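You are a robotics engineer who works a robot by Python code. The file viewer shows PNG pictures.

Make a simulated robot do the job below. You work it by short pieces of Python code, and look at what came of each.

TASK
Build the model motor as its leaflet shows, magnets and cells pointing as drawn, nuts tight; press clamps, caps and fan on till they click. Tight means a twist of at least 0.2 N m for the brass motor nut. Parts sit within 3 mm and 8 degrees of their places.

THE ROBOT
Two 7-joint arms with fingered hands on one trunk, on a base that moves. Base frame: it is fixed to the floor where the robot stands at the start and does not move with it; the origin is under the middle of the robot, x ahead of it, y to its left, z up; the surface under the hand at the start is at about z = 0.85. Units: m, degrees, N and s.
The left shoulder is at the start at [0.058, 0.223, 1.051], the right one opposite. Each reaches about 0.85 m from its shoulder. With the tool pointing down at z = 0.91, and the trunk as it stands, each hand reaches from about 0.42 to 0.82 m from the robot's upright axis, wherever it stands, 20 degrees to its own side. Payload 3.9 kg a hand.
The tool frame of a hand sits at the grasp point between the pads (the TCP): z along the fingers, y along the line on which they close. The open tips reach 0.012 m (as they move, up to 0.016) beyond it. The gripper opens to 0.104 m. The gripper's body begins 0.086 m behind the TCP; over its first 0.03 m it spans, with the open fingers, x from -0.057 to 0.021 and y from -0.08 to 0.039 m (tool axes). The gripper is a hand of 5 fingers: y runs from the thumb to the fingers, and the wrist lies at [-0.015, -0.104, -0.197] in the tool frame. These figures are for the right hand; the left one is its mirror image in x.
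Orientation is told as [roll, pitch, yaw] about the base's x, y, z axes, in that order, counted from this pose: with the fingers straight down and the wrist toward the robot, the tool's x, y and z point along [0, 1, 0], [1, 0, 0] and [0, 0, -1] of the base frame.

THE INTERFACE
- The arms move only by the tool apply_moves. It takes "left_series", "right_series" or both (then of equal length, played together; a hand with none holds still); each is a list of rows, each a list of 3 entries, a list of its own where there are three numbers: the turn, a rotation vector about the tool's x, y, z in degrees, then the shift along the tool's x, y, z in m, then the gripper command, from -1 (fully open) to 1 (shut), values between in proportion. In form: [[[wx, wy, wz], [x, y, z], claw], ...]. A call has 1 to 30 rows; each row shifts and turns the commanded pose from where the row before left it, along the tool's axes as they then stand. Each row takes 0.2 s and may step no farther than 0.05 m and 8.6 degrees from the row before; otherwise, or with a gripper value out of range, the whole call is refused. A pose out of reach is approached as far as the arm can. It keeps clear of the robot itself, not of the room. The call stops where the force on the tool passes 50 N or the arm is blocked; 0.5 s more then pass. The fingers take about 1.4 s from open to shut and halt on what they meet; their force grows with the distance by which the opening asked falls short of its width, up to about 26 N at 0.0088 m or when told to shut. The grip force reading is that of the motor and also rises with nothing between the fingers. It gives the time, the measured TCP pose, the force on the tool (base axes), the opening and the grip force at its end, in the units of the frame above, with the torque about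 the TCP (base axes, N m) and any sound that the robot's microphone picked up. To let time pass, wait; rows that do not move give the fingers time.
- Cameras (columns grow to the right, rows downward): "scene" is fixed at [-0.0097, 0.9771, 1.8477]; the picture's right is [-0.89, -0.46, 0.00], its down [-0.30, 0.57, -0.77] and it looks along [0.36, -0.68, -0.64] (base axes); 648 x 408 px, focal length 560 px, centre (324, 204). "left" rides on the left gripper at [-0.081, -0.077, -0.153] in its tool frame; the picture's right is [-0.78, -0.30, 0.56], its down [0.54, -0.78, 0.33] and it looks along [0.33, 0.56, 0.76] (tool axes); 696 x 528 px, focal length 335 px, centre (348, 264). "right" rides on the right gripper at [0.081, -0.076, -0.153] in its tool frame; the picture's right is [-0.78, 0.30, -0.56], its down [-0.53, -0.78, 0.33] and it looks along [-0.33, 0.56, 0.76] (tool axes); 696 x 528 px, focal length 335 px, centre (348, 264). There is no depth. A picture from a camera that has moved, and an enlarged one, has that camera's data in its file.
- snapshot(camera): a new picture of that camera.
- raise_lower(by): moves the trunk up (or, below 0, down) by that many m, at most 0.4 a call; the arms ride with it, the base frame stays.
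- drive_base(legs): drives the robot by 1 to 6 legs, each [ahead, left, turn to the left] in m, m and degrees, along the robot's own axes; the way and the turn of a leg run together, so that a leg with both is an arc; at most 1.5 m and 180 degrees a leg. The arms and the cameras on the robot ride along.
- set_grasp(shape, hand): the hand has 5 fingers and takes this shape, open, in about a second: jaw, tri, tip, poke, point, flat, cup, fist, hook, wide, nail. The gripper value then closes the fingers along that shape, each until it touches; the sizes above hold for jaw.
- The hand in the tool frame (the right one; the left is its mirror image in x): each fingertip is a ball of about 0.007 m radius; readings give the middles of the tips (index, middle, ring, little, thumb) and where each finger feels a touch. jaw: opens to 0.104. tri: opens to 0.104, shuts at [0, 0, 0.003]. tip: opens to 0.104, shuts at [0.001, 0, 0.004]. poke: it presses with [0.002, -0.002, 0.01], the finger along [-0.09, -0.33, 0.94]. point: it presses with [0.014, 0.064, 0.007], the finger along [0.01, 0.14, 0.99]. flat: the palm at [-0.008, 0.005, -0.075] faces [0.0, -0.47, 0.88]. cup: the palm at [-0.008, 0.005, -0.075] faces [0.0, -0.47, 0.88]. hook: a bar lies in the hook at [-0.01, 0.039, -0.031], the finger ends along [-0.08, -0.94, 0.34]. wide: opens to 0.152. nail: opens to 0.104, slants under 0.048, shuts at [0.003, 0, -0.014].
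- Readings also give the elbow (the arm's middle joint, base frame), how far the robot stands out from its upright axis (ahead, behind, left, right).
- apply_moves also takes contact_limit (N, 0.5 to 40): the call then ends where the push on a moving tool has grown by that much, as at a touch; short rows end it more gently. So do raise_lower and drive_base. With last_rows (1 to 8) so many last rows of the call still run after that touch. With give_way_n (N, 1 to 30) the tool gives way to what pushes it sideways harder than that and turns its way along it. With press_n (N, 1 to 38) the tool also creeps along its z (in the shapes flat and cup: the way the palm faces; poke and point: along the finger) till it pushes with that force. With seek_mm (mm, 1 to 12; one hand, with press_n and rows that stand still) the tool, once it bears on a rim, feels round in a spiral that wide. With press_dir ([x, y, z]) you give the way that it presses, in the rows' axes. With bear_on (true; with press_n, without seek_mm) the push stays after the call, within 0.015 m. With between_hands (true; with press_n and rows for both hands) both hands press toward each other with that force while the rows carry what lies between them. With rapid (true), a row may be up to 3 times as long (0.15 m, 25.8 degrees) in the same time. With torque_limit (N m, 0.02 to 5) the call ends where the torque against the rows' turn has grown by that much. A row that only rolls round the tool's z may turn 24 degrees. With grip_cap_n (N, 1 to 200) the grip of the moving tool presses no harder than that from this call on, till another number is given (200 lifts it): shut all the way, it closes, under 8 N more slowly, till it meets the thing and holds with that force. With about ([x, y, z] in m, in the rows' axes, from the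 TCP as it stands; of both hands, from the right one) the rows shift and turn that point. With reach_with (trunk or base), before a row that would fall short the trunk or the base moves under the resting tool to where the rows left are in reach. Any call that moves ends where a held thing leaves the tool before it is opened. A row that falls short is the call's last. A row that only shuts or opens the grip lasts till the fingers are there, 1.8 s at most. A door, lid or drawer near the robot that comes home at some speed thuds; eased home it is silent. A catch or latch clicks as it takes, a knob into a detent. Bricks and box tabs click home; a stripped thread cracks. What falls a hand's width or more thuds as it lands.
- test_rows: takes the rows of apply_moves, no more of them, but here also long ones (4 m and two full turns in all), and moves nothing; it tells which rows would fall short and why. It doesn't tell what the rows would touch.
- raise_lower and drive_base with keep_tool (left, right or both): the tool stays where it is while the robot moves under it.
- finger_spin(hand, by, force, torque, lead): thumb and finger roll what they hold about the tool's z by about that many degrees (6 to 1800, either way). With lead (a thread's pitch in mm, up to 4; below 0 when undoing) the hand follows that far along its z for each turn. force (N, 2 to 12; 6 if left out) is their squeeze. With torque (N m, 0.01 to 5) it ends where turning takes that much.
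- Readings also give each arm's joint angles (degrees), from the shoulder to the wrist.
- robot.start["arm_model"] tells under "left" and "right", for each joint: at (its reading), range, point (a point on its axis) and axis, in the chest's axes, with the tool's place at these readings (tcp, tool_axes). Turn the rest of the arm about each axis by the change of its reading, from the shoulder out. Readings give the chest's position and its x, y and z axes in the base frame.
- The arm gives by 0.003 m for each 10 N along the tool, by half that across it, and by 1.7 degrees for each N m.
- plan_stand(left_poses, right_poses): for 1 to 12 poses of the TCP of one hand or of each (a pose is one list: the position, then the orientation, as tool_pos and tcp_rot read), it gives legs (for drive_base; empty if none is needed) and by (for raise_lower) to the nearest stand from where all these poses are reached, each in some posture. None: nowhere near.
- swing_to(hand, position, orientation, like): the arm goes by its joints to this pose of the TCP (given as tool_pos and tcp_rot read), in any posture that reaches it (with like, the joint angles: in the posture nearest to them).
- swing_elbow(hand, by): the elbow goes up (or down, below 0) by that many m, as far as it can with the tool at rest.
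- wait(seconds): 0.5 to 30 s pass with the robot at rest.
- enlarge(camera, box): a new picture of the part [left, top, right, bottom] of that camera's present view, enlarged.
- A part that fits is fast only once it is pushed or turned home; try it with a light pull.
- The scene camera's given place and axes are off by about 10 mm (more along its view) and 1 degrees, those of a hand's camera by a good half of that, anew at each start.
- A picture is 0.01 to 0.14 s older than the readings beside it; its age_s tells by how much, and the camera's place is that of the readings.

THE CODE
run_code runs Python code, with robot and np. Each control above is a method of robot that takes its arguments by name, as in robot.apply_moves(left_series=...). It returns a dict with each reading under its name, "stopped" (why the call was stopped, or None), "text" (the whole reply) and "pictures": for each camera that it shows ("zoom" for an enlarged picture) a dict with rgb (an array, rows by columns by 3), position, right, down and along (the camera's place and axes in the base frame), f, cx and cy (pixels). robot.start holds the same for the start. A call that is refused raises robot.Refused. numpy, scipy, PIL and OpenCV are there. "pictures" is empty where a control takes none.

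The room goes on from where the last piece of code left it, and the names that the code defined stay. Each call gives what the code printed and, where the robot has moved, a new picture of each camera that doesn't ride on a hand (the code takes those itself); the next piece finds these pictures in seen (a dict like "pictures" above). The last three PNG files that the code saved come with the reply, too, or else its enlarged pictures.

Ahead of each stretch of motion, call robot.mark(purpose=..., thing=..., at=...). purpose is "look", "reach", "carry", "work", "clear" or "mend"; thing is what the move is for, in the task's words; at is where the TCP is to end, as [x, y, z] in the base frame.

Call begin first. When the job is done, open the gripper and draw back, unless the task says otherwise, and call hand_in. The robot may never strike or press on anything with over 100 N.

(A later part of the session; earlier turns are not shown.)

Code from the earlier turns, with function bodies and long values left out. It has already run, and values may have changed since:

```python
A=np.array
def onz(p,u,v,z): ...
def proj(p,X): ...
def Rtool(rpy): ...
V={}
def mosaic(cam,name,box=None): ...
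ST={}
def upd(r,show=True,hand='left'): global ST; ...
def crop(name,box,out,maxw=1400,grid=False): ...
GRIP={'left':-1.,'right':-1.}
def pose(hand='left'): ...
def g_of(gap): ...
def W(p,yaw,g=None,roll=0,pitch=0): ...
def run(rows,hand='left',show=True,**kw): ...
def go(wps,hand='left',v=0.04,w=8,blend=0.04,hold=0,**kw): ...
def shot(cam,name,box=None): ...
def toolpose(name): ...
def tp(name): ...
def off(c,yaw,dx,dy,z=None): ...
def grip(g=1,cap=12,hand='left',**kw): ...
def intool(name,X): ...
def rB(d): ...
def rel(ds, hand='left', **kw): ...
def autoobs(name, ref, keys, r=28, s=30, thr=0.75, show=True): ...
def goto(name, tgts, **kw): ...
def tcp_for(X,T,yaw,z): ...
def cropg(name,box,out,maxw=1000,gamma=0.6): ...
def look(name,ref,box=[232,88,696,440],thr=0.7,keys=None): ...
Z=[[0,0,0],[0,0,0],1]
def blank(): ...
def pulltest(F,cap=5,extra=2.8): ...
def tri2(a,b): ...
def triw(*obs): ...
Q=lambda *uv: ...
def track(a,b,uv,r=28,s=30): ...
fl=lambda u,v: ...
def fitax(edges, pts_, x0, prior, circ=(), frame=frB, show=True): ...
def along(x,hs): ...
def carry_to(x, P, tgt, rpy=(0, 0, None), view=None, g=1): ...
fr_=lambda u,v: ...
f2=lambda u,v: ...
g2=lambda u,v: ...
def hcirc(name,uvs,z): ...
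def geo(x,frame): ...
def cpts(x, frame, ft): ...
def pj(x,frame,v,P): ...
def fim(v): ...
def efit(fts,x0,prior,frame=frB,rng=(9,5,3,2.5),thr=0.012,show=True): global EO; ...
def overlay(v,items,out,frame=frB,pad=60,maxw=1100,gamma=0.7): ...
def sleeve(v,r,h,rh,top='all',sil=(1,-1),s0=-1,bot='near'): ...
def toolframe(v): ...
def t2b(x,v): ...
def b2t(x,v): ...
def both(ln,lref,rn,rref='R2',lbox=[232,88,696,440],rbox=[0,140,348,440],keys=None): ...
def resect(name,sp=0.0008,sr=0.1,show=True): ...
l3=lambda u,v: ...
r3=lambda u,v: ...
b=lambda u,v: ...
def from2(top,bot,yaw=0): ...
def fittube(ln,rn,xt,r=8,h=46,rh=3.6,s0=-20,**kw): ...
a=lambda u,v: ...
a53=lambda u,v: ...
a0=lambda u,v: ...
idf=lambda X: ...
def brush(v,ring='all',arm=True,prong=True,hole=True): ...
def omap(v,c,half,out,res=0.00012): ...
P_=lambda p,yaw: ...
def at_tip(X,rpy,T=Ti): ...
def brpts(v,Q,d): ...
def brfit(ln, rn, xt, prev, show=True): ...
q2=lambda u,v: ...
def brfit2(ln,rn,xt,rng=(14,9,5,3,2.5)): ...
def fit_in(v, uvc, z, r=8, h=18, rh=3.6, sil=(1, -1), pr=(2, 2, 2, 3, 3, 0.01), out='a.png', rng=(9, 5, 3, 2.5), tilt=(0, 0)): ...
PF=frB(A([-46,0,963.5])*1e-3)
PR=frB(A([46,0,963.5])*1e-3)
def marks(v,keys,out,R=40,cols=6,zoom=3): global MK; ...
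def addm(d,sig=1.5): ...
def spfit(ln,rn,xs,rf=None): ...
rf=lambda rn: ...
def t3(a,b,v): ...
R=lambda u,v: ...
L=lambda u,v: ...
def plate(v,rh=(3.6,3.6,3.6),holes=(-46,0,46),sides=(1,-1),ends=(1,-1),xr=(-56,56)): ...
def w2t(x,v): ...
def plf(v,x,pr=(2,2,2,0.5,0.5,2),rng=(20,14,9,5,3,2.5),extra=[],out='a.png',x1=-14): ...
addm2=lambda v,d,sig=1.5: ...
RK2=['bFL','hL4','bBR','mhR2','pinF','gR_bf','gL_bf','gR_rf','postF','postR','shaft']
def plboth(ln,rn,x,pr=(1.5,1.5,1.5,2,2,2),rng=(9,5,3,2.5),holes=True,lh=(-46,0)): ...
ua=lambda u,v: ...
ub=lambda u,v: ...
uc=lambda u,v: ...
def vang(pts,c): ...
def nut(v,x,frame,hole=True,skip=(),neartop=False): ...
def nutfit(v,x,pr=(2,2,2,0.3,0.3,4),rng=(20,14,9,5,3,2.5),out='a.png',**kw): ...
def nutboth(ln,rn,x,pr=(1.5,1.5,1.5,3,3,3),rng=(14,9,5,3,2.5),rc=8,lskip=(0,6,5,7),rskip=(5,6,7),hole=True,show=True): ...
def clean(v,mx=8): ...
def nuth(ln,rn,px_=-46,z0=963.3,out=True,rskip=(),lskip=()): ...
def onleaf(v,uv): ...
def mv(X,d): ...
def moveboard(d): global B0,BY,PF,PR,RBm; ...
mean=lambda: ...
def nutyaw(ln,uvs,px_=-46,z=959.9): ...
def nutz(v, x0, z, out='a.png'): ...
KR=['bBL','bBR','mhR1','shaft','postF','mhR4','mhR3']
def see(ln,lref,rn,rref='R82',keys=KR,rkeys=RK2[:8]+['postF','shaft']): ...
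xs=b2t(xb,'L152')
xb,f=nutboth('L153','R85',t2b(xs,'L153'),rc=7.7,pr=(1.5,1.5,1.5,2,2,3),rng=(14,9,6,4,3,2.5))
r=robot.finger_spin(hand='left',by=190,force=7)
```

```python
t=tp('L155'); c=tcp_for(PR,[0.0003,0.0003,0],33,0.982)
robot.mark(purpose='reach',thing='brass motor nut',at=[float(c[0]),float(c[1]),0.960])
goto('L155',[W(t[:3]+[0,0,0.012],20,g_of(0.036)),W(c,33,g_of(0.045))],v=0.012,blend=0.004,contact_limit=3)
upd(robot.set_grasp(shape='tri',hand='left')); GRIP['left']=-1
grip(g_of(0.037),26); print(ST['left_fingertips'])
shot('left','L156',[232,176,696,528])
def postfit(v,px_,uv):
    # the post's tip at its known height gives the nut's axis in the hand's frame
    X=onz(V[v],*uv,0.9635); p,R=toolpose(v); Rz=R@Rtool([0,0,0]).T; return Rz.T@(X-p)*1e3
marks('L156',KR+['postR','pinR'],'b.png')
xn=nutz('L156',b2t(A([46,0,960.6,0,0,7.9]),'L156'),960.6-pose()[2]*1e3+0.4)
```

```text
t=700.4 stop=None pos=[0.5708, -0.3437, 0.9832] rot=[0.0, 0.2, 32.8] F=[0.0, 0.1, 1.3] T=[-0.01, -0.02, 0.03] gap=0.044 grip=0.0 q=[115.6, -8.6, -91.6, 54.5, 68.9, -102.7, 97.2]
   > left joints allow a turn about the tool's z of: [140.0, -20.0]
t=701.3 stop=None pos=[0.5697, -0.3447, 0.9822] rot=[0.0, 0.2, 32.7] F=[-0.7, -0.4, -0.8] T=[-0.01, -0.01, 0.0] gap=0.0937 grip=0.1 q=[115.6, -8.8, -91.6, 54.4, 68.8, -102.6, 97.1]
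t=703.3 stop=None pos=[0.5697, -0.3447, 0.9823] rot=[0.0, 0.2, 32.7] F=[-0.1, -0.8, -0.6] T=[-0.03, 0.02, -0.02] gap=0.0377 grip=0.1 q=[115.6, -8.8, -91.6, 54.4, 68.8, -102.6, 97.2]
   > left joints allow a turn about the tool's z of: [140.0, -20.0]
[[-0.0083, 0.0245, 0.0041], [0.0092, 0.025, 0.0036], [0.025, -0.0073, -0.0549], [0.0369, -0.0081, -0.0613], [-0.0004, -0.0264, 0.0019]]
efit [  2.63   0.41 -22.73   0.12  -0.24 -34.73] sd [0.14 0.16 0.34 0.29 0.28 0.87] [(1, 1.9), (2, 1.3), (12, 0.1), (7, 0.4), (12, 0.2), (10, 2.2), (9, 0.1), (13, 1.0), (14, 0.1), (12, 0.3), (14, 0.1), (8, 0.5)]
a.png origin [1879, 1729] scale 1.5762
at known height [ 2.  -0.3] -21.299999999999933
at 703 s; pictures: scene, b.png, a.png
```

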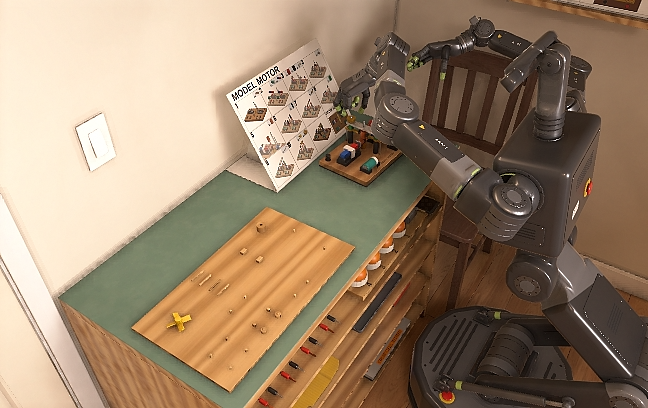

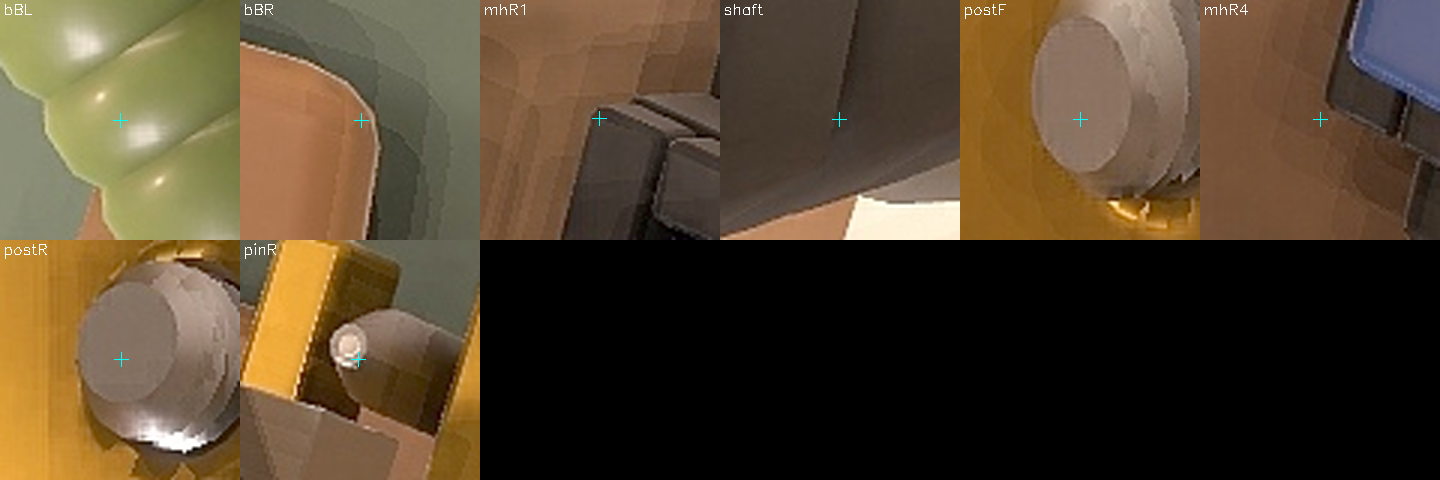

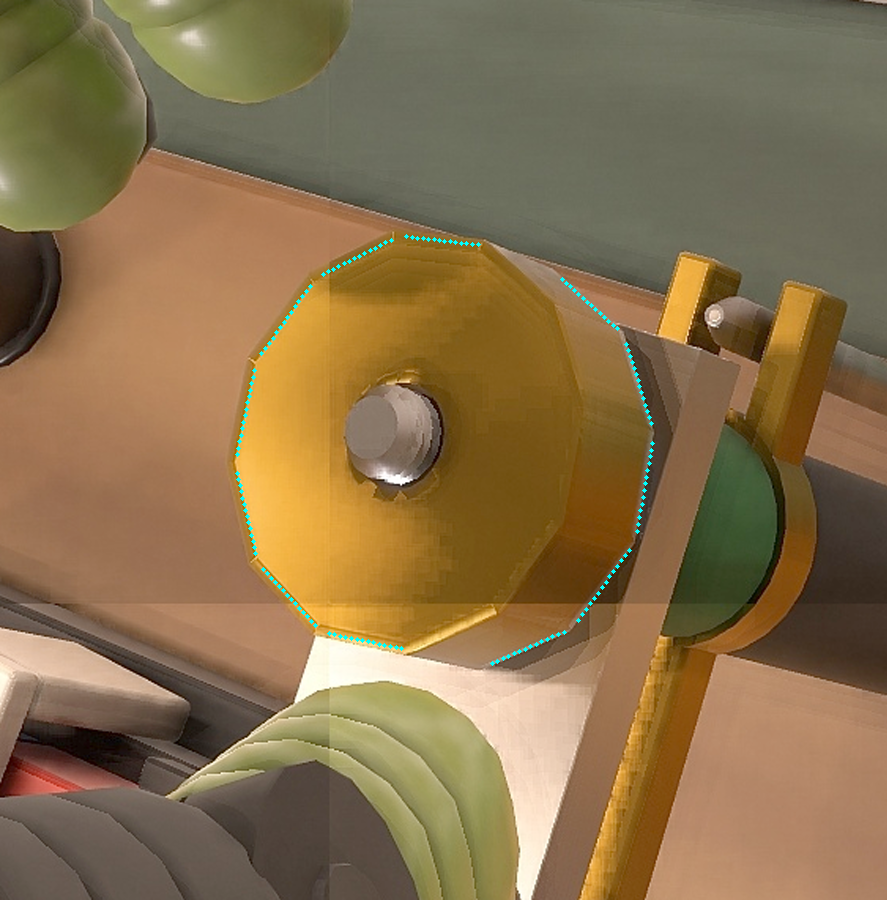

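```python
addm({'postF':(1082,93),'postR':(128,342)},sig=0.7); addm({'bBR':(365,106),'mhR1':(598,107),'mhR4':(1329,105),'pinR':(349,345)}); resect('L156')
xt=b2t(A([46,0,960.5,0,0,7.9]),'L156'); print(xt)
p=pose(); q=off(p[:3],p[5],(xt[0]-0.3)*1e-3,(xt[1]-0.1)*1e-3,p[2]+(xt[2]-0.1)*1e-3)
go([W(q,p[5],g_of(0.037))],v=0.008,contact_limit=3)
KR2=['postF','postR','bBR','mhR1','mhR4','pinR']
look('L157','L156',box=[232,176,696,528],keys=KR2); clean('L157')
xt=b2t(A([46,0,960.5,0,0,7.9]),'L157'); print(xt)
crop('L157',[1600,1400,2600,2400],'a.png',800)
```

```text
L156 dv [-0.6  -0.12 -0.  ] [ 0.04 -0.04  0.07] {'postF': 0.6, 'postR': 0.7, 'bBR': 0.8, 'mhR1': 1.6, 'mhR4': 2.4, 'pinR': 4.8}
[  1.9976  -0.2062 -20.815    0.1082  -0.2372 -34.9305]
t=704.6 stop=None pos=[0.5717, -0.3439, 0.9608] rot=[0.0, 0.2, 32.7] F=[-0.5, 0.0, 0.5] T=[-0.01, 0.01, -0.01] gap=0.0382 grip=0.0 q=[113.4, -8.0, -92.3, 56.2, 67.5, -101.6, 98.8]
   > left joints allow a turn about the tool's z of: [140.0, -20.0]
L157 dv [-1.11  0.74 -1.31] [-0.02 -0.07  0.01] {'postF': 0.6, 'postR': 1.1, 'bBR': 1.1, 'mhR1': 1.0, 'mhR4': 2.9, 'pinR': 4.1}
tool [ 45.9    0.24 959.87] [ 0.05  0.15 32.69]
L157 tool [ 45.9    0.24 959.87] [ 0.05  0.15 32.69]
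[ -0.0886  -0.2402   0.635    0.0403  -0.1539 -34.8639]
a.png origin [1600, 1400] scale 0.8
at 705 s; pictures: scene, a.png
```

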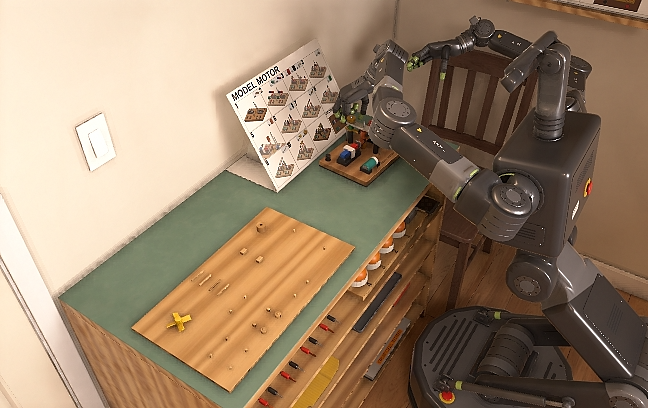

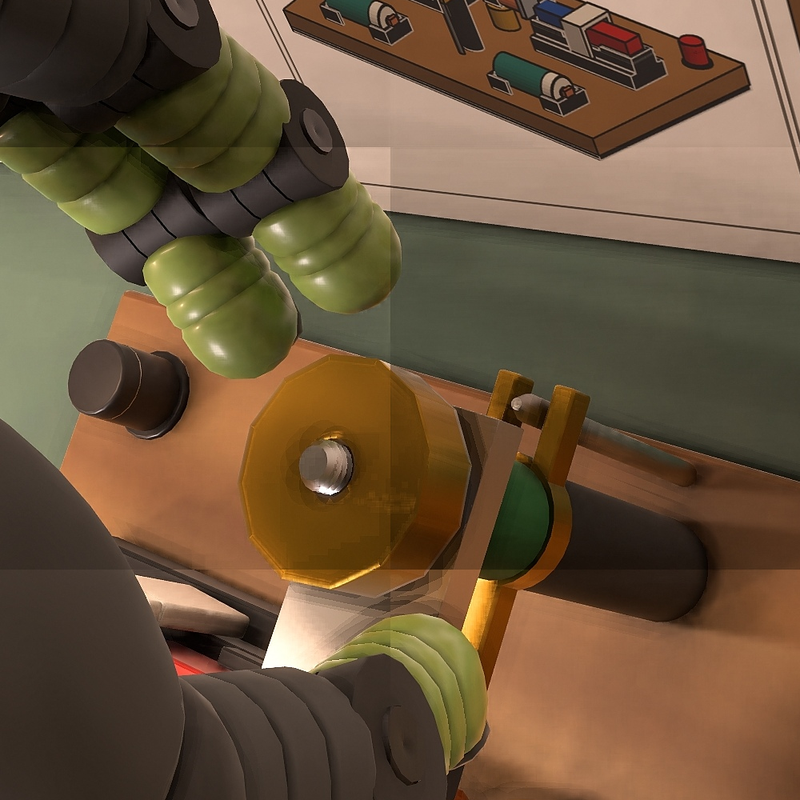

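```python
import inspect
print(pose('left') if 'pose' in globals() else None)
```

```text
[ 0.5717 -0.3439  0.9608  0.      0.2    32.7   ]
at 705 s; pictures: none, as the robot has not moved
```

```python
x=pose()
robot.mark(purpose='work',thing='brass motor nut',at=[float(v) for v in x[:3]])
r=grip(1,26)
r=run([[[0,0,2],[0,0,0],1]]*22,torque_limit=0.31,about=[0,0.001,0],grip_cap_n=26)
print(r['text'])
```

```text
t=706.0 stop=None pos=[0.5714, -0.344, 0.9607] rot=[0.0, 0.2, 32.6] F=[0.0, 1.0, -1.3] T=[-0.01, 0.01, 0.02] gap=0.0216 grip=25.8 q=[113.4, -8.0, -92.3, 56.3, 67.6, -101.6, 98.8]
   > left_touch: [[-0.0067, 0.0127, 0.004], [0.007, 0.012, 0.0031], -, -, [-0.0002, -0.0115, 0.0018]]
   > left joints allow a turn about the tool's z of: [140.0, -20.0]
t=710.9 stop=None pos=[0.5714, -0.3441, 0.9612] rot=[0.2, 0.0, -10.9] F=[-2.7, -2.5, 0.0] T=[-0.02, 0.01, -0.01] gap=0.0164 grip=25.7 q=[112.6, 7.1, -89.9, 75.4, 68.5, -79.2, 66.6]
   > left_touch: [[-0.0064, 0.0115, 0.0026], [0.0073, 0.0111, 0.0041], -, -, [0.0001, -0.013, 0.0017]]
   > left joints allow a turn about the tool's z of: [100.0, -60.0]
clock: 710.9
left_tool_pos: [0.5714, -0.3441, 0.9612]
left_tcp_rot: [0.2, 0.0, -10.9]
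left_ft_force: [-2.7, -2.5, 0.0]
left_wrist_torque: [-0.02, 0.01, -0.01]
left_finger_gap: 0.0164
left_gripper_force: 25.7
left_shape: tri
left_fingertips: [[-0.0085, 0.0136, 0.0025], [0.0091, 0.0132, 0.0038], [0.0251, -0.004, -0.0662], [0.0368, -0.0046, -0.0712], [-0.0002, -0.0169, 0.0025]]
left_touch: [[-0.0064, 0.0115, 0.0026], [0.0073, 0.0111, 0.0041], -, -, [0.0001, -0.013, 0.0017]]
left_joint angles: [112.6, 7.1, -89.9, 75.4, 68.5, -79.2, 66.6]
left_elbow: [0.3781, -0.0217, 1.1271]
right_tool_pos: [0.4507, -0.65, 0.998]
right_tcp_rot: [55.2, -5.2, -4.8]
right_ft_force: [0.4, 0.3, 0.5]
right_wrist_torque: [0.0, 0.04, 0.0]
right_finger_gap: 0.1035
right_gripper_force: 0.1
right_shape: jaw
right_fingertips: [[0.006, 0.0577, 0.0035], [-0.0108, 0.0592, 0.0045], [-0.0275, 0.0588, -0.0004], [-0.0431, 0.0572, -0.0185], [0.0001, -0.0583, 0.0024]]
right_joint angles: [65.6, 80.9, -44.0, 87.4, -45.8, 56.0, -171.8]
right_elbow: [0.0265, -0.7708, 1.0322]
left joints allow a turn about the tool's z of: [100.0, -60.0]
trunk travel left (down, up): [-0.179, 0.212]
robot x, y, heading: [-0.0269, -0.2176, -6.6]
stands out: [0.662, 0.423, 0.303, 0.613]
chest position: [-0.0061, -0.2225, 1.0598]
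chest axes: [[0.9795, -0.117, -0.1638], [0.1191, 0.9929, 0.0028], [0.1623, -0.0223, 0.9865]]
at 711 s; pictures: scene
```

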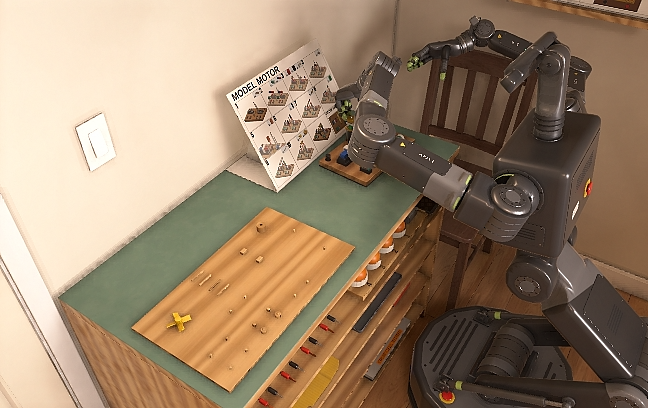

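```python
shot('left','L158',[232,176,696,528]); shot('right','R88',[0,140,348,440])
```

```text
at 711 s; pictures: 3943_zoom.png, 3944_zoom.png, 3945_zoom.png
```

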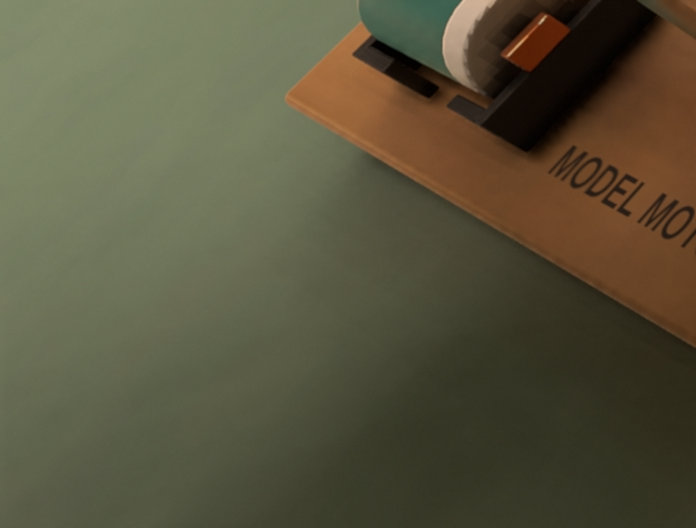

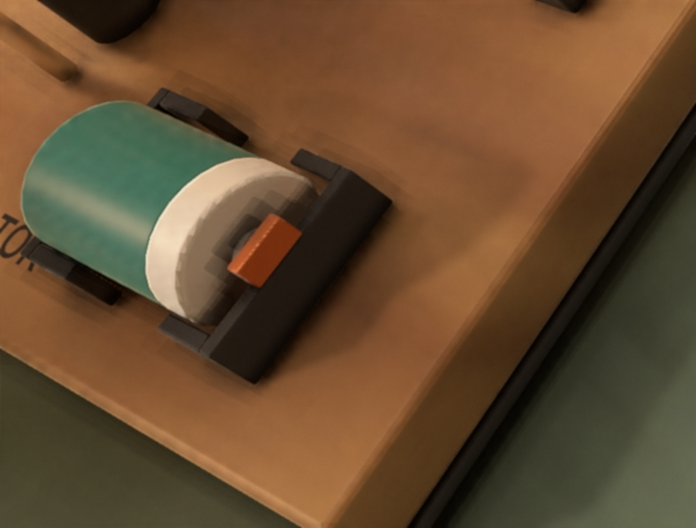

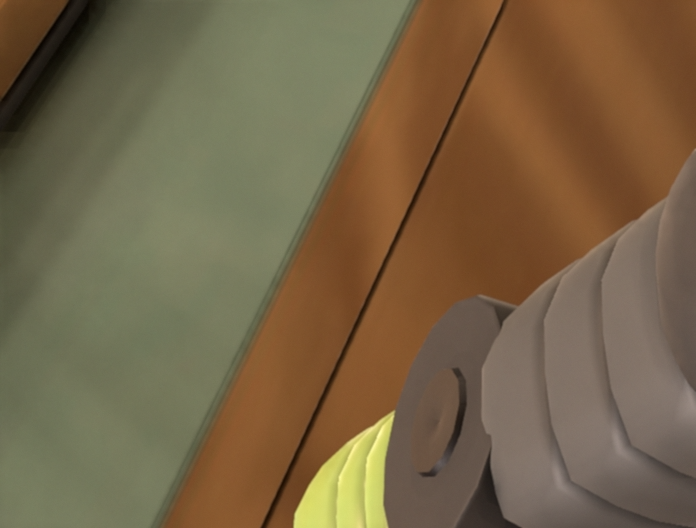

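```python
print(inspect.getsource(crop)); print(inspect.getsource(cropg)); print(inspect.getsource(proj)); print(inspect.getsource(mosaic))
print(PR, PF)
print(proj('L158',PR), proj('R88',PR))
```

```text
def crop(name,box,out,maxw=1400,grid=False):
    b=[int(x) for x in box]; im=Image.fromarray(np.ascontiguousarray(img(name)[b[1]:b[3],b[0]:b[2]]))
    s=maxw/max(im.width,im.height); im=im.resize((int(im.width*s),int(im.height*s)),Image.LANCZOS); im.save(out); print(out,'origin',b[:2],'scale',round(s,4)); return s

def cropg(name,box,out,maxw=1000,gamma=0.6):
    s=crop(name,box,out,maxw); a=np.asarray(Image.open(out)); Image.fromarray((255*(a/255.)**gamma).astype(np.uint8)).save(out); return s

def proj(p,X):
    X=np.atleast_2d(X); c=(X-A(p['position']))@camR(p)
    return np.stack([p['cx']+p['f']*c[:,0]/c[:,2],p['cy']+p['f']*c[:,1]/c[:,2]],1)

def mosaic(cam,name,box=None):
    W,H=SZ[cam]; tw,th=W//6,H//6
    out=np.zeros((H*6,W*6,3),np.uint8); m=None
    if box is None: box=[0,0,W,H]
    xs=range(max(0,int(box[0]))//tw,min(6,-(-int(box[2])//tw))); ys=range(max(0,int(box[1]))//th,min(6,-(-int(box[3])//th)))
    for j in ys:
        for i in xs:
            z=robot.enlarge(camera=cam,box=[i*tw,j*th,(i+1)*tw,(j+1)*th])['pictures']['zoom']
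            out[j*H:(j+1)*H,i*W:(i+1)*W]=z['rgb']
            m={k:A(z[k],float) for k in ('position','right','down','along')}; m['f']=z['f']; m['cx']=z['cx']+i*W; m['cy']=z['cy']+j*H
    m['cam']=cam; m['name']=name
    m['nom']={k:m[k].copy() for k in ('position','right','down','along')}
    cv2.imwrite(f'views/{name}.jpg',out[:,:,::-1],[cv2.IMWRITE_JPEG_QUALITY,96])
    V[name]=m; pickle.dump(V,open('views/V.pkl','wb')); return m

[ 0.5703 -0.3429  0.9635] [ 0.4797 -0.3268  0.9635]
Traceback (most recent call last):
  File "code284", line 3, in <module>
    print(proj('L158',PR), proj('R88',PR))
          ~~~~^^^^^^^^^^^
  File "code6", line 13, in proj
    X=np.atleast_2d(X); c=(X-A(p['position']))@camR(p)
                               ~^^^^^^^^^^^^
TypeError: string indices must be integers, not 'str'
at 711 s; pictures: none, as the robot has not moved
```

```python
for n,o,r in (('L158','a.png',450),('R88','b.png',300)):
    u,v=proj(V[n],PR)[0]; print(u,v); cropg(n,[u-r,v-r*0.7,u+r,v+r*0.8],o,maxw=900)
```

```text
1997.9033218182067 1981.2410789315827
a.png origin [1547, 1666] scale 1.0
855.0217509332813 1490.360831227446
b.png origin [555, 1280] scale 1.5
at 711 s; pictures: a.png, b.png
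```

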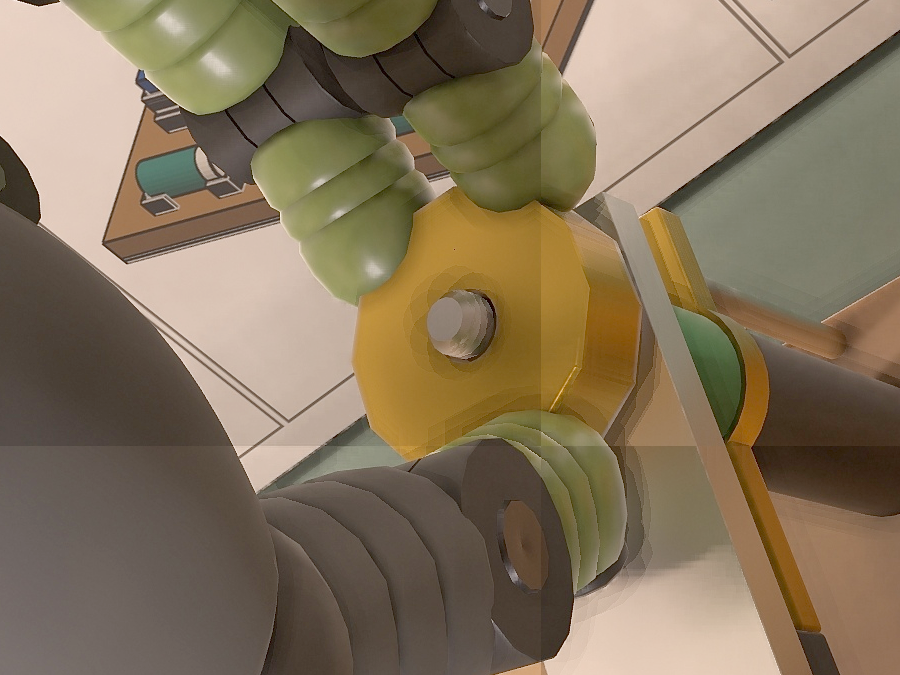

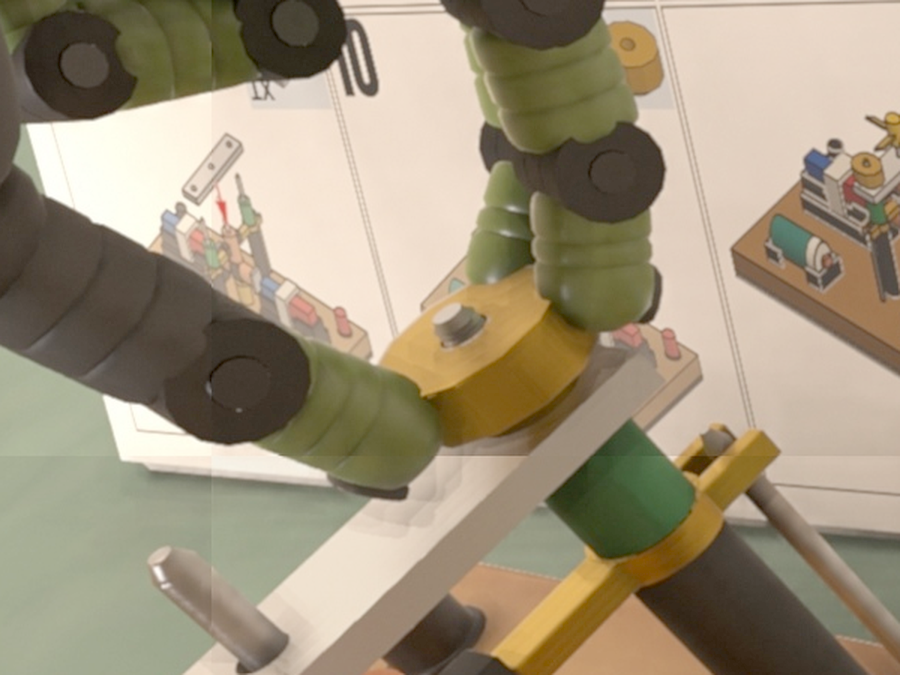

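```python
rows=[[[0,0,2],[-0.0002,-0.00015,0],1]]*4+[[[0,0,2],[0,0,0],1]]*16
r=run(rows,torque_limit=0.30,about=[0,0.0,0],grip_cap_n=26)
```

```text
t=715.2 stop=None pos=[0.5716, -0.3436, 0.9612] rot=[0.1, 0.0, -51.1] F=[-5.0, 4.0, -0.2] T=[0.03, 0.04, 0.04] gap=0.0159 grip=26.2 q=[106.1, 13.1, -81.6, 72.5, 82.9, -65.8, 17.1]
   > left_touch: [[-0.0064, 0.0099, 0.0027], [0.0076, 0.0113, 0.0035], -, -, [-0.0013, -0.0131, 0.0014]]
   > left joints allow a turn about the tool's z of: [60.0, -100.0]
at 715 s; pictures: scene
```

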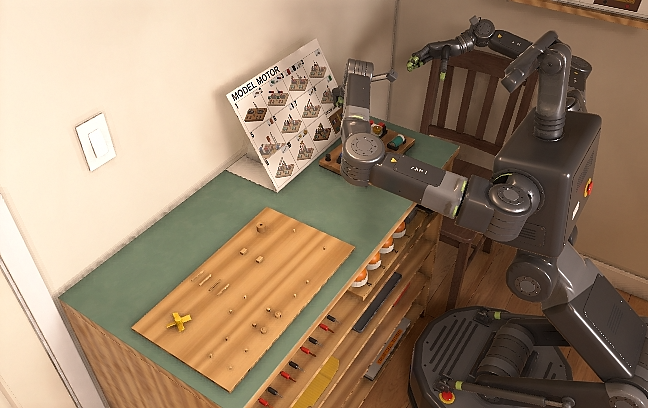

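```python
shot('left','L159',[232,176,696,528]); shot('right','R89',[0,140,348,440])
for n,o,r in (('L159','a.png',450),('R89','b.png',300)):
    u,v=proj(V[n],PR)[0]; print(u,v); cropg(n,[u-r,v-r*0.7,u+r,v+r*0.8],o,maxw=900)
```

```text
2006.5011479937139 1997.0439395581889
a.png origin [1556, 1682] scale 1.0
856.7110625355035 1490.9660585242102
b.png origin [556, 1280] scale 1.5
at 715 s; pictures: a.png, b.png
```

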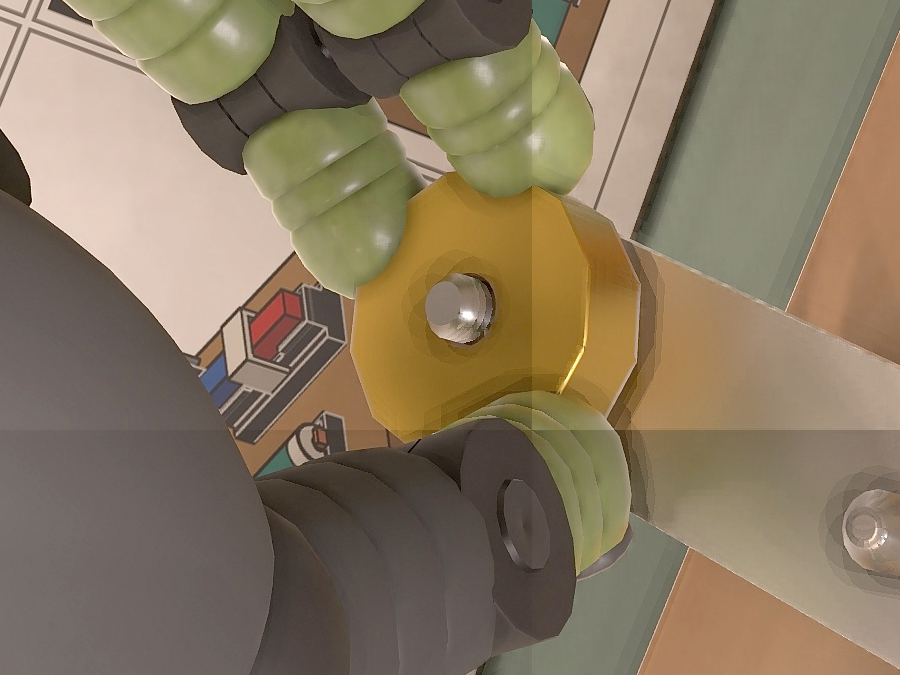

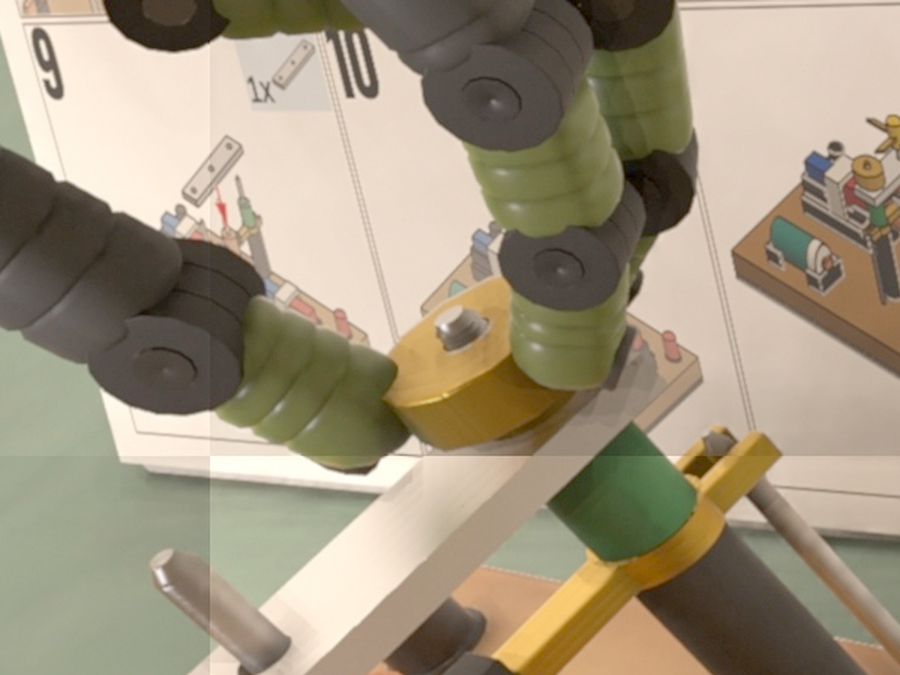

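```python
def tighten(yaw_end,tq=0.31,k=0.00022,n=7):
    while True:
        x=pose(); left=x[5]-yaw_end
        if left<3: print('wrist end'); return False
        F=A(ST['left_ft_force'],float); Tz=ST['left_wrist_torque'][2]
        R=Rtool(x[3:]); Ft=R.T@F; m=int(min(n,left//2))
        d=np.r_[Ft[:2],0]*k/m
        r=run([[[0,0,2],[float(d[0]),float(d[1]),0],1]]*m,torque_limit=max(0.03,tq-max(Tz,0)),grip_cap_n=26)
        if r['stopped']: return True
print(Rtool([0,0,0]))
done=tighten(-105)
```

```text
[[ 0.  1.  0.]
 [ 1.  0.  0.]
 [ 0.  0. -1.]]
t=717.0 stop=None pos=[0.5698, -0.3425, 0.9604] rot=[0.2, 0.1, -65.0] F=[-0.4, -0.9, 0.5] T=[-0.01, -0.01, 0.01] gap=0.0177 grip=18.0 q=[103.6, 12.5, -77.2, 67.5, 90.4, -67.2, -3.1]
   > left_touch: [[-0.0058, 0.0123, 0.0037], [0.0056, 0.0126, 0.0025], -, -, [0.0, -0.0124, 0.0028]]
   > left joints allow a turn about the tool's z of: [40.0, -120.0]
t=718.8 stop=None pos=[0.5696, -0.3424, 0.9604] rot=[0.0, 0.1, -78.9] F=[-2.5, 1.3, 0.3] T=[-0.04, -0.05, 0.05] gap=0.0177 grip=25.7 q=[101.7, 9.7, -72.9, 59.4, 97.4, -72.0, -23.1]
   > left_touch: [[-0.0048, 0.0121, 0.0045], [0.0056, 0.0121, 0.0033], -, -, [-0.0005, -0.0118, 0.0022]]
   > left joints allow a turn about the tool's z of: [30.0, -130.0]
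t=720.7 stop=None pos=[0.5694, -0.3422, 0.9623] rot=[-0.3, -0.1, -93.3] F=[-1.3, -2.0, 0.6] T=[-0.04, 0.03, 0.01] gap=0.0176 grip=26.1 q=[101.6, 5.7, -70.4, 48.9, 104.1, -79.2, -42.9]
   > left_touch: [[-0.0049, 0.0131, 0.004], [0.0064, 0.013, 0.0037], -, -, [0.0009, -0.0116, 0.0017]]
   > left joints allow a turn about the tool's z of: [20.0, -150.0]
t=722.5 stop=None pos=[0.5692, -0.3433, 0.9616] rot=[0.1, 0.0, -103.2] F=[-3.8, -0.2, -1.7] T=[-0.03, 0.04, -0.04] gap=0.0177 grip=25.6 q=[102.4, 0.8, -68.5, 38.5, 106.3, -85.8, -56.9]
   > left_touch: [[-0.0054, 0.0116, 0.0042], [0.0061, 0.0131, 0.004], -, -, [-0.0002, -0.0123, 0.0015]]
   > left joints allow a turn about the tool's z of: [10.0, -160.0]
wrist end
at 722 s; pictures: scene
```

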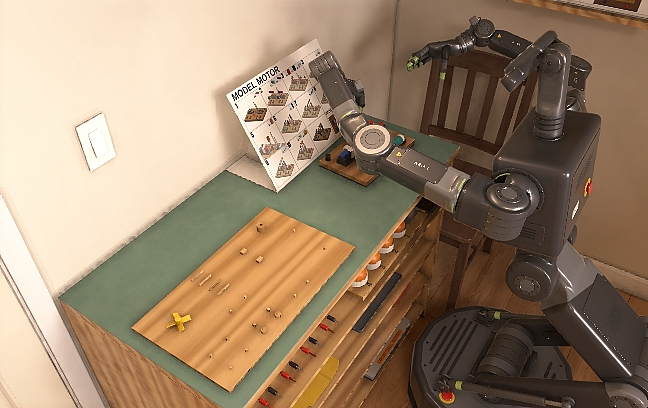

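```python
shot('left','L160',[232,176,696,528]); shot('right','R90',[0,140,348,440])
for n,o,r in (('L160','a.png',450),('R90','b.png',300)):
    u,v=proj(V[n],PR)[0]; print(u,v); cropg(n,[u-r,v-r*0.7,u+r,v+r*0.8],o,maxw=900)
```

```text
1995.5319908280535 1985.743428123375
a.png origin [1545, 1670] scale 1.0
856.5872671039303 1491.7618296025757
b.png origin [556, 1281] scale 1.5
at 722 s; pictures: a.png, b.png
```

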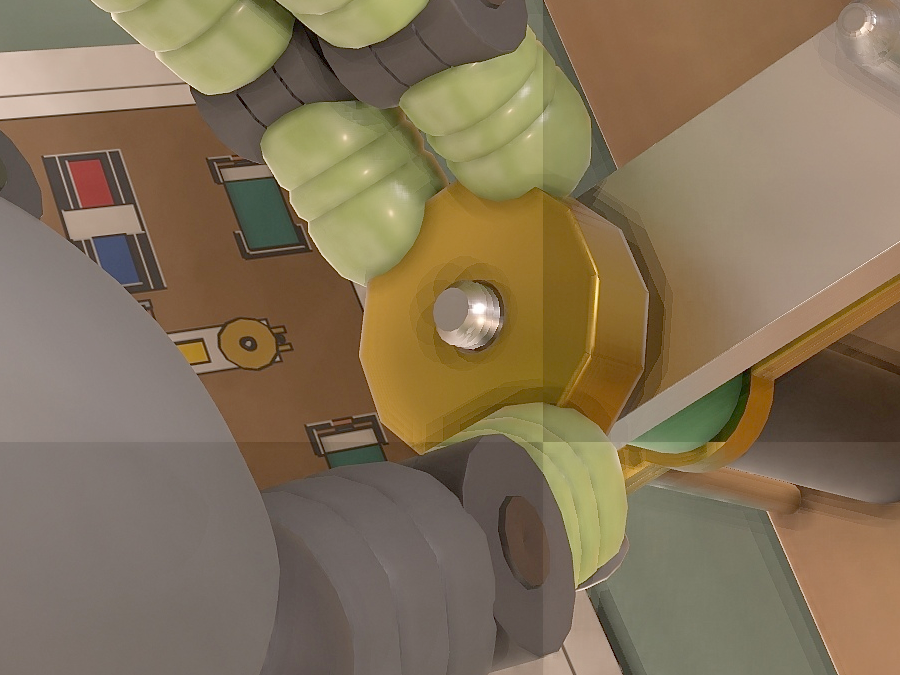

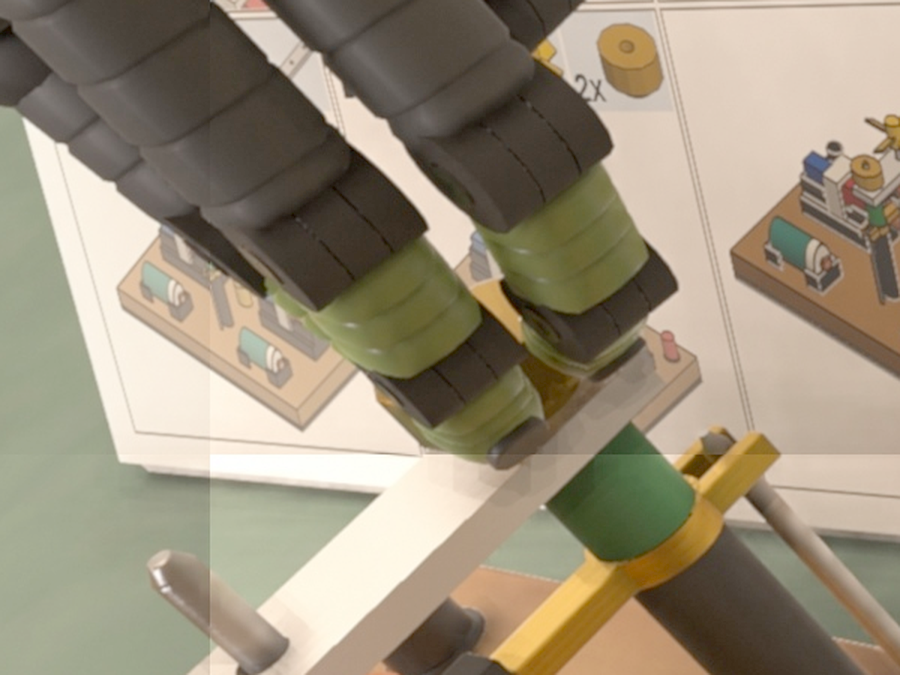

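```python
robot.mark(purpose='work',thing='brass motor nut',at=[0.5717,-0.3439,0.961])
grip(g_of(0.038),26)
x=pose()
tg=A([0.5717,-0.3439,0.9610])
r=go([W(x[:3]*0.5+tg*0.5+[0,0,0.0005],-35,g_of(0.038)),W(tg,32.7,g_of(0.038))],v=0.02,w=8,hold=1)
look('L161','L157',box=[232,176,696,528],keys=KR2); print(np.round(intool('L161',PR),2))
```

```text
t=724.0 stop=None pos=[0.5704, -0.3421, 0.9629] rot=[0.2, 0.0, -103.2] F=[-0.1, -0.1, 0.1] T=[-0.02, 0.02, -0.04] gap=0.039 grip=0.1 q=[102.5, 0.7, -68.5, 38.3, 106.3, -85.9, -57.0]
   > left joints allow a turn about the tool's z of: [10.0, -160.0]
t=728.2 stop=None pos=[0.5704, -0.3457, 0.9598] rot=[-0.1, -0.1, 32.8] F=[-0.2, 0.5, -0.1] T=[-0.02, 0.02, 0.02] gap=0.039 grip=0.0 q=[114.4, -8.3, -94.5, 56.2, 69.6, -100.5, 99.7]
   > left joints allow a turn about the tool's z of: [140.0, -20.0]
L161 dv [-0.45 -0.34 -0.15] [ 0.02 -0.01 -0.02] {'postF': 0.6, 'postR': 0.8, 'bBR': 1.6, 'mhR1': 0.9, 'mhR4': 2.9, 'pinR': 3.8}
tool [ 45.63  -1.08 958.53] [-0.11 -0.18 32.82]
[ 0.  0. -0.]
at 728 s; pictures: scene, 4024_zoom.png, 4025_zoom.png, 4026_zoom.png
```

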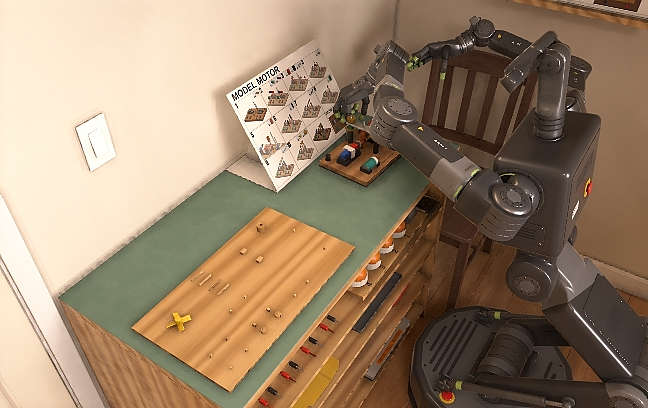

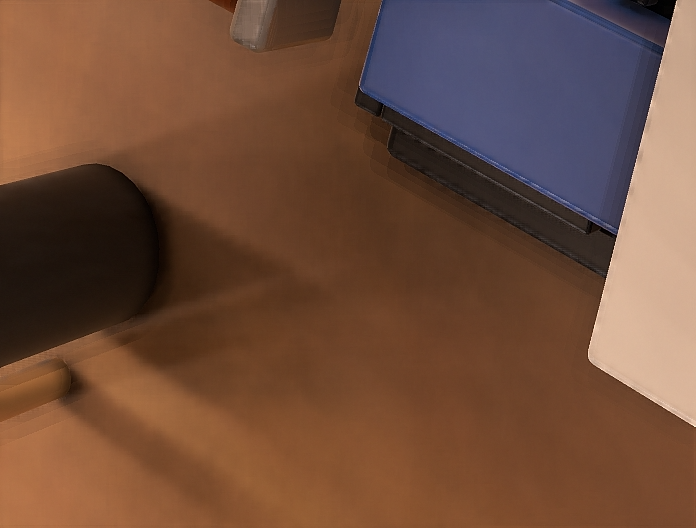

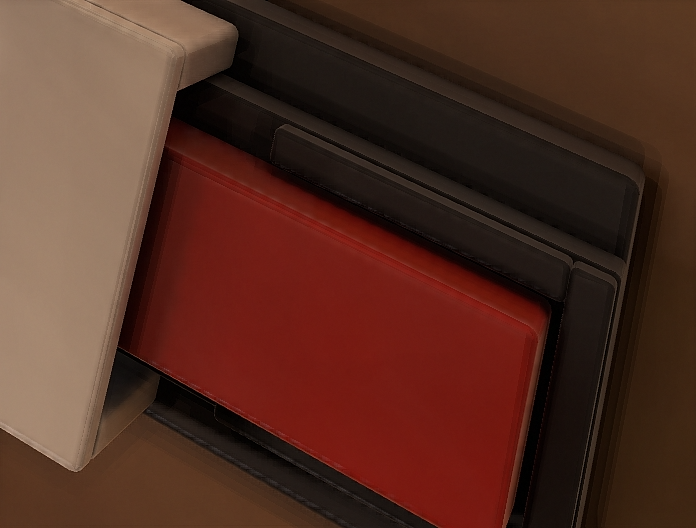

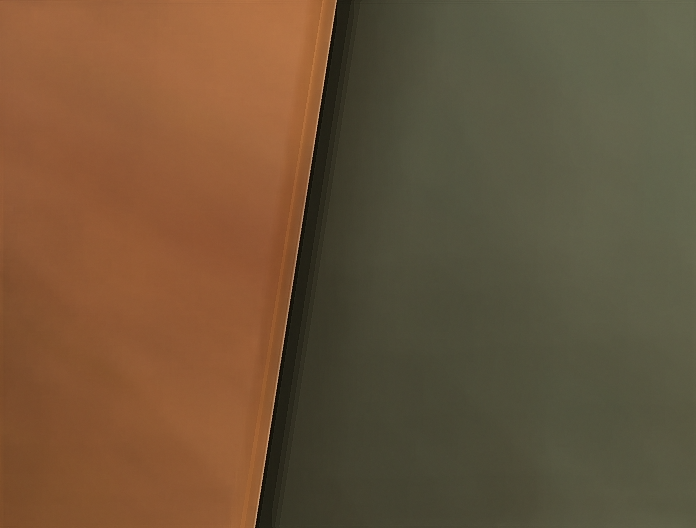

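```python
clean('L161'); shot('right','R91',[0,140,348,440]); autoobs('R91','R87',RK2[:8]+['postF','shaft'],r=40,s=45,thr=0.7,show=False); resect('R91')
xn=nuth('L161','R91',px_=46,z0=960.3)
```

```text
L161 tool [ 45.63  -1.08 958.53] [-0.11 -0.18 32.82]
R91 dv [ 0.24  0.34 -0.54] [ 0.02 -0.01 -0.04] {'bFL': 1.3, 'hL4': 2.9, 'bBR': 0.3, 'mhR2': 1.4, 'pinF': 2.2, 'gR_bf': 1.6, 'gR_rf': 1.7, 'postF': 1.1, 'shaft': 0.5}
nut [ 46.12  -0.21 960.33   0.09  -0.61  29.52] 237
a.png origin [703, 1358] scale 2.2792
b.png origin [1766, 1715] scale 1.4787
at 728 s; pictures: a.png, b.png
```

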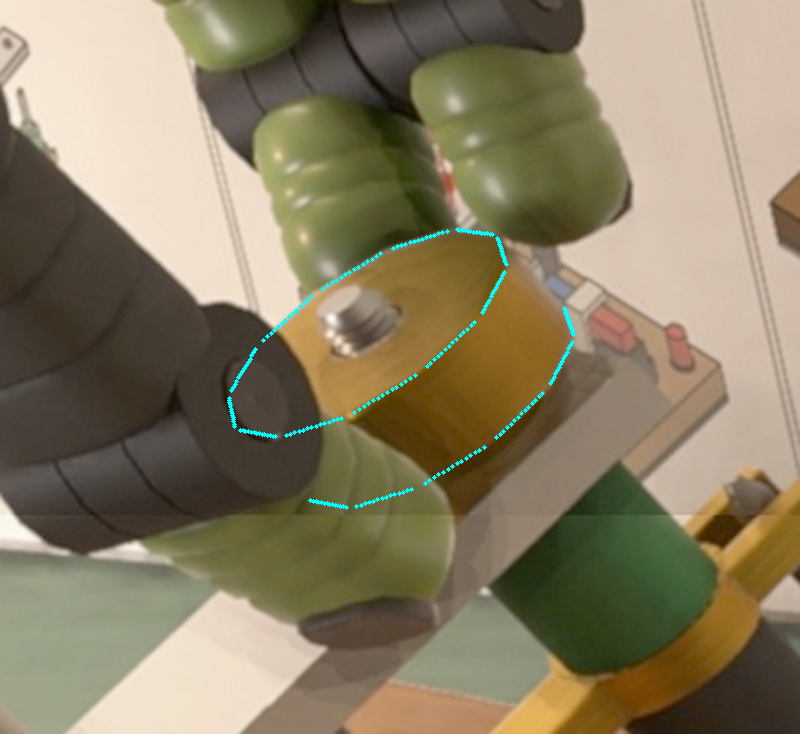

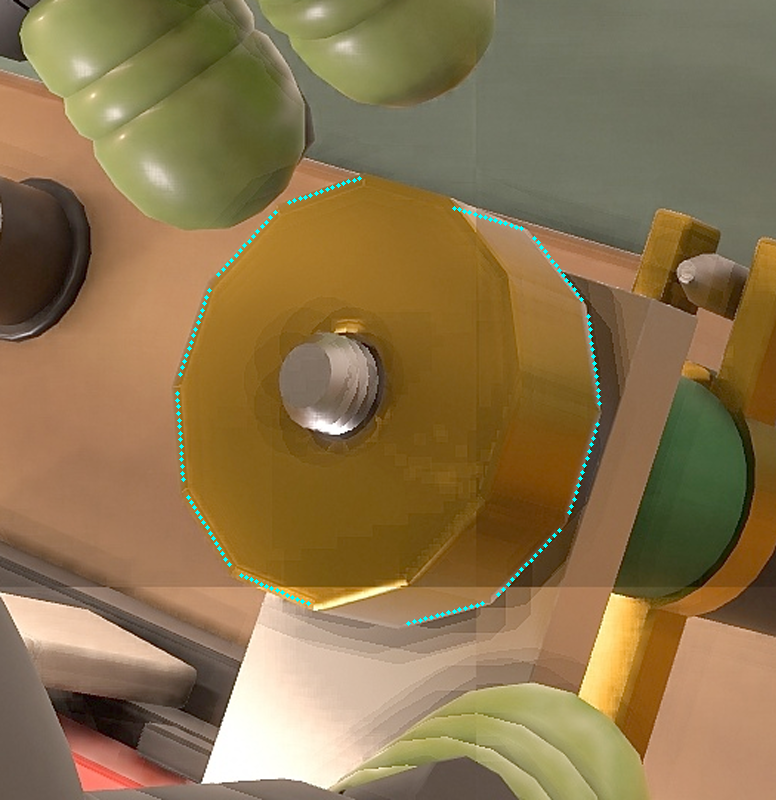

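```python
rel([(0.4,1.1,1.4,0,0,0,g_of(0.033))],v=0.01)
grip(1,26)
done=tighten(-105,n=10)
```

```text
t=728.9 stop=None pos=[0.5717, -0.3448, 0.9601] rot=[0.0, -0.2, 32.7] F=[-0.1, 0.1, 0.9] T=[0.0, 0.01, 0.0] gap=0.0314 grip=0.1 q=[114.5, -8.2, -94.5, 56.4, 69.6, -100.5, 99.6]
   > left joints allow a turn about the tool's z of: [140.0, -20.0]
t=730.5 stop=None pos=[0.5727, -0.3444, 0.9611] rot=[-0.1, -0.2, 32.6] F=[1.9, -0.6, -0.2] T=[0.02, -0.06, -0.02] gap=0.0191 grip=18.2 q=[114.5, -8.2, -94.5, 56.4, 69.5, -100.4, 99.5]
   > left_touch: [[-0.0054, 0.0119, 0.0041], [0.0068, 0.0128, 0.0027], -, -, [-0.0011, -0.0126, 0.002]]
   > left joints allow a turn about the tool's z of: [140.0, -20.0]
t=732.8 stop=None pos=[0.5707, -0.3438, 0.9595] rot=[0.2, 0.1, 12.9] F=[0.8, -1.7, 0.0] T=[0.01, 0.0, 0.06] gap=0.0178 grip=25.4 q=[113.9, -0.5, -92.5, 68.0, 67.5, -91.5, 86.8]
   > left_touch: [[-0.0068, 0.0109, 0.0029], [0.0072, 0.0118, 0.0025], -, -, [-0.0003, -0.0123, 0.0023]]
   > left joints allow a turn about the tool's z of: [120.0, -40.0]
t=735.0 stop=None pos=[0.5709, -0.3437, 0.9598] rot=[0.3, 0.1, -6.9] F=[-2.3, -0.8, -0.2] T=[0.01, 0.01, 0.08] gap=0.0169 grip=26.1 q=[113.1, 5.9, -91.0, 74.5, 68.4, -81.0, 70.5]
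   > left_touch: [[-0.0063, 0.0103, 0.0044], [0.0063, 0.013, 0.0033], -, -, [-0.0002, -0.0127, 0.0016]]
   > left joints allow a turn about the tool's z of: [100.0, -60.0]
t=737.2 stop=None pos=[0.5712, -0.3434, 0.9597] rot=[0.3, 0.1, -26.7] F=[-1.5, -0.4, 0.5] T=[-0.04, -0.01, 0.08] gap=0.0175 grip=26.1 q=[110.8, 10.8, -88.3, 76.6, 72.6, -71.2, 49.6]
   > left_touch: [[-0.006, 0.0104, 0.0043], [0.0066, 0.0105, 0.0034], -, -, [-0.0018, -0.013, 0.0016]]
   > left joints allow a turn about the tool's z of: [80.0, -80.0]
t=739.6 stop=None pos=[0.5702, -0.3442, 0.9597] rot=[-0.2, 0.1, -46.9] F=[-5.2, -1.8, -0.4] T=[0.0, 0.04, 0.11] gap=0.0172 grip=26.0 q=[107.0, 13.2, -83.2, 73.8, 81.1, -65.8, 23.3]
   > left_touch: [[-0.0066, 0.0087, 0.003], [0.0077, 0.0108, 0.0022], -, -, [-0.001, -0.0128, 0.0025]]
   > left joints allow a turn about the tool's z of: [60.0, -100.0]
t=741.8 stop=None pos=[0.5687, -0.3436, 0.9593] rot=[-0.2, 0.2, -66.9] F=[-5.4, 0.2, 0.1] T=[-0.06, -0.01, 0.25] gap=0.0173 grip=25.7 q=[104.1, 12.1, -78.2, 66.3, 93.0, -66.9, -5.7]
   > left_touch: [[-0.0058, 0.0085, 0.0034], [0.0072, 0.0105, 0.0028], -, -, [0.0001, -0.0132, 0.0025]]
   > left joints allow a turn about the tool's z of: [40.0, -120.0]
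t=744.7 stop=None pos=[0.5661, -0.343, 0.9604] rot=[-0.3, 0.0, -86.7] F=[-7.7, 0.5, -0.5] T=[-0.02, 0.0, 0.29] gap=0.0169 grip=25.8 q=[101.7, 8.0, -72.1, 54.9, 101.9, -75.2, -33.5]
   > left_touch: [[-0.0043, 0.0092, 0.0028], [0.008, 0.0129, 0.0032], -, -, [0.0007, -0.0118, 0.0016]]
   > left joints allow a turn about the tool's z of: [20.0, -140.0]
t=746.1 stop=stopped in row 4 (left hand): the torque grew by the amount asked; the commanded pose is now the measured one pos=[0.5665, -0.3418, 0.9596] rot=[-0.5, 0.1, -92.2] F=[-4.6, 1.2, 0.1] T=[-0.04, -0.01, 0.2] gap=0.0168 grip=25.7 q=[101.6, 6.0, -70.5, 50.4, 103.6, -78.7, -40.9]
   > left_touch: [[-0.0045, 0.0088, 0.0026], [0.0085, 0.0133, 0.0025], -, -, [0.0019, -0.0119, 0.0021]]
   > left joints allow a turn about the tool's z of: [20.0, -150.0]
   > stopped in row 4 (left hand): the torque grew by the amount asked; the commanded pose is now the measured one
at 746 s; pictures: scene
```

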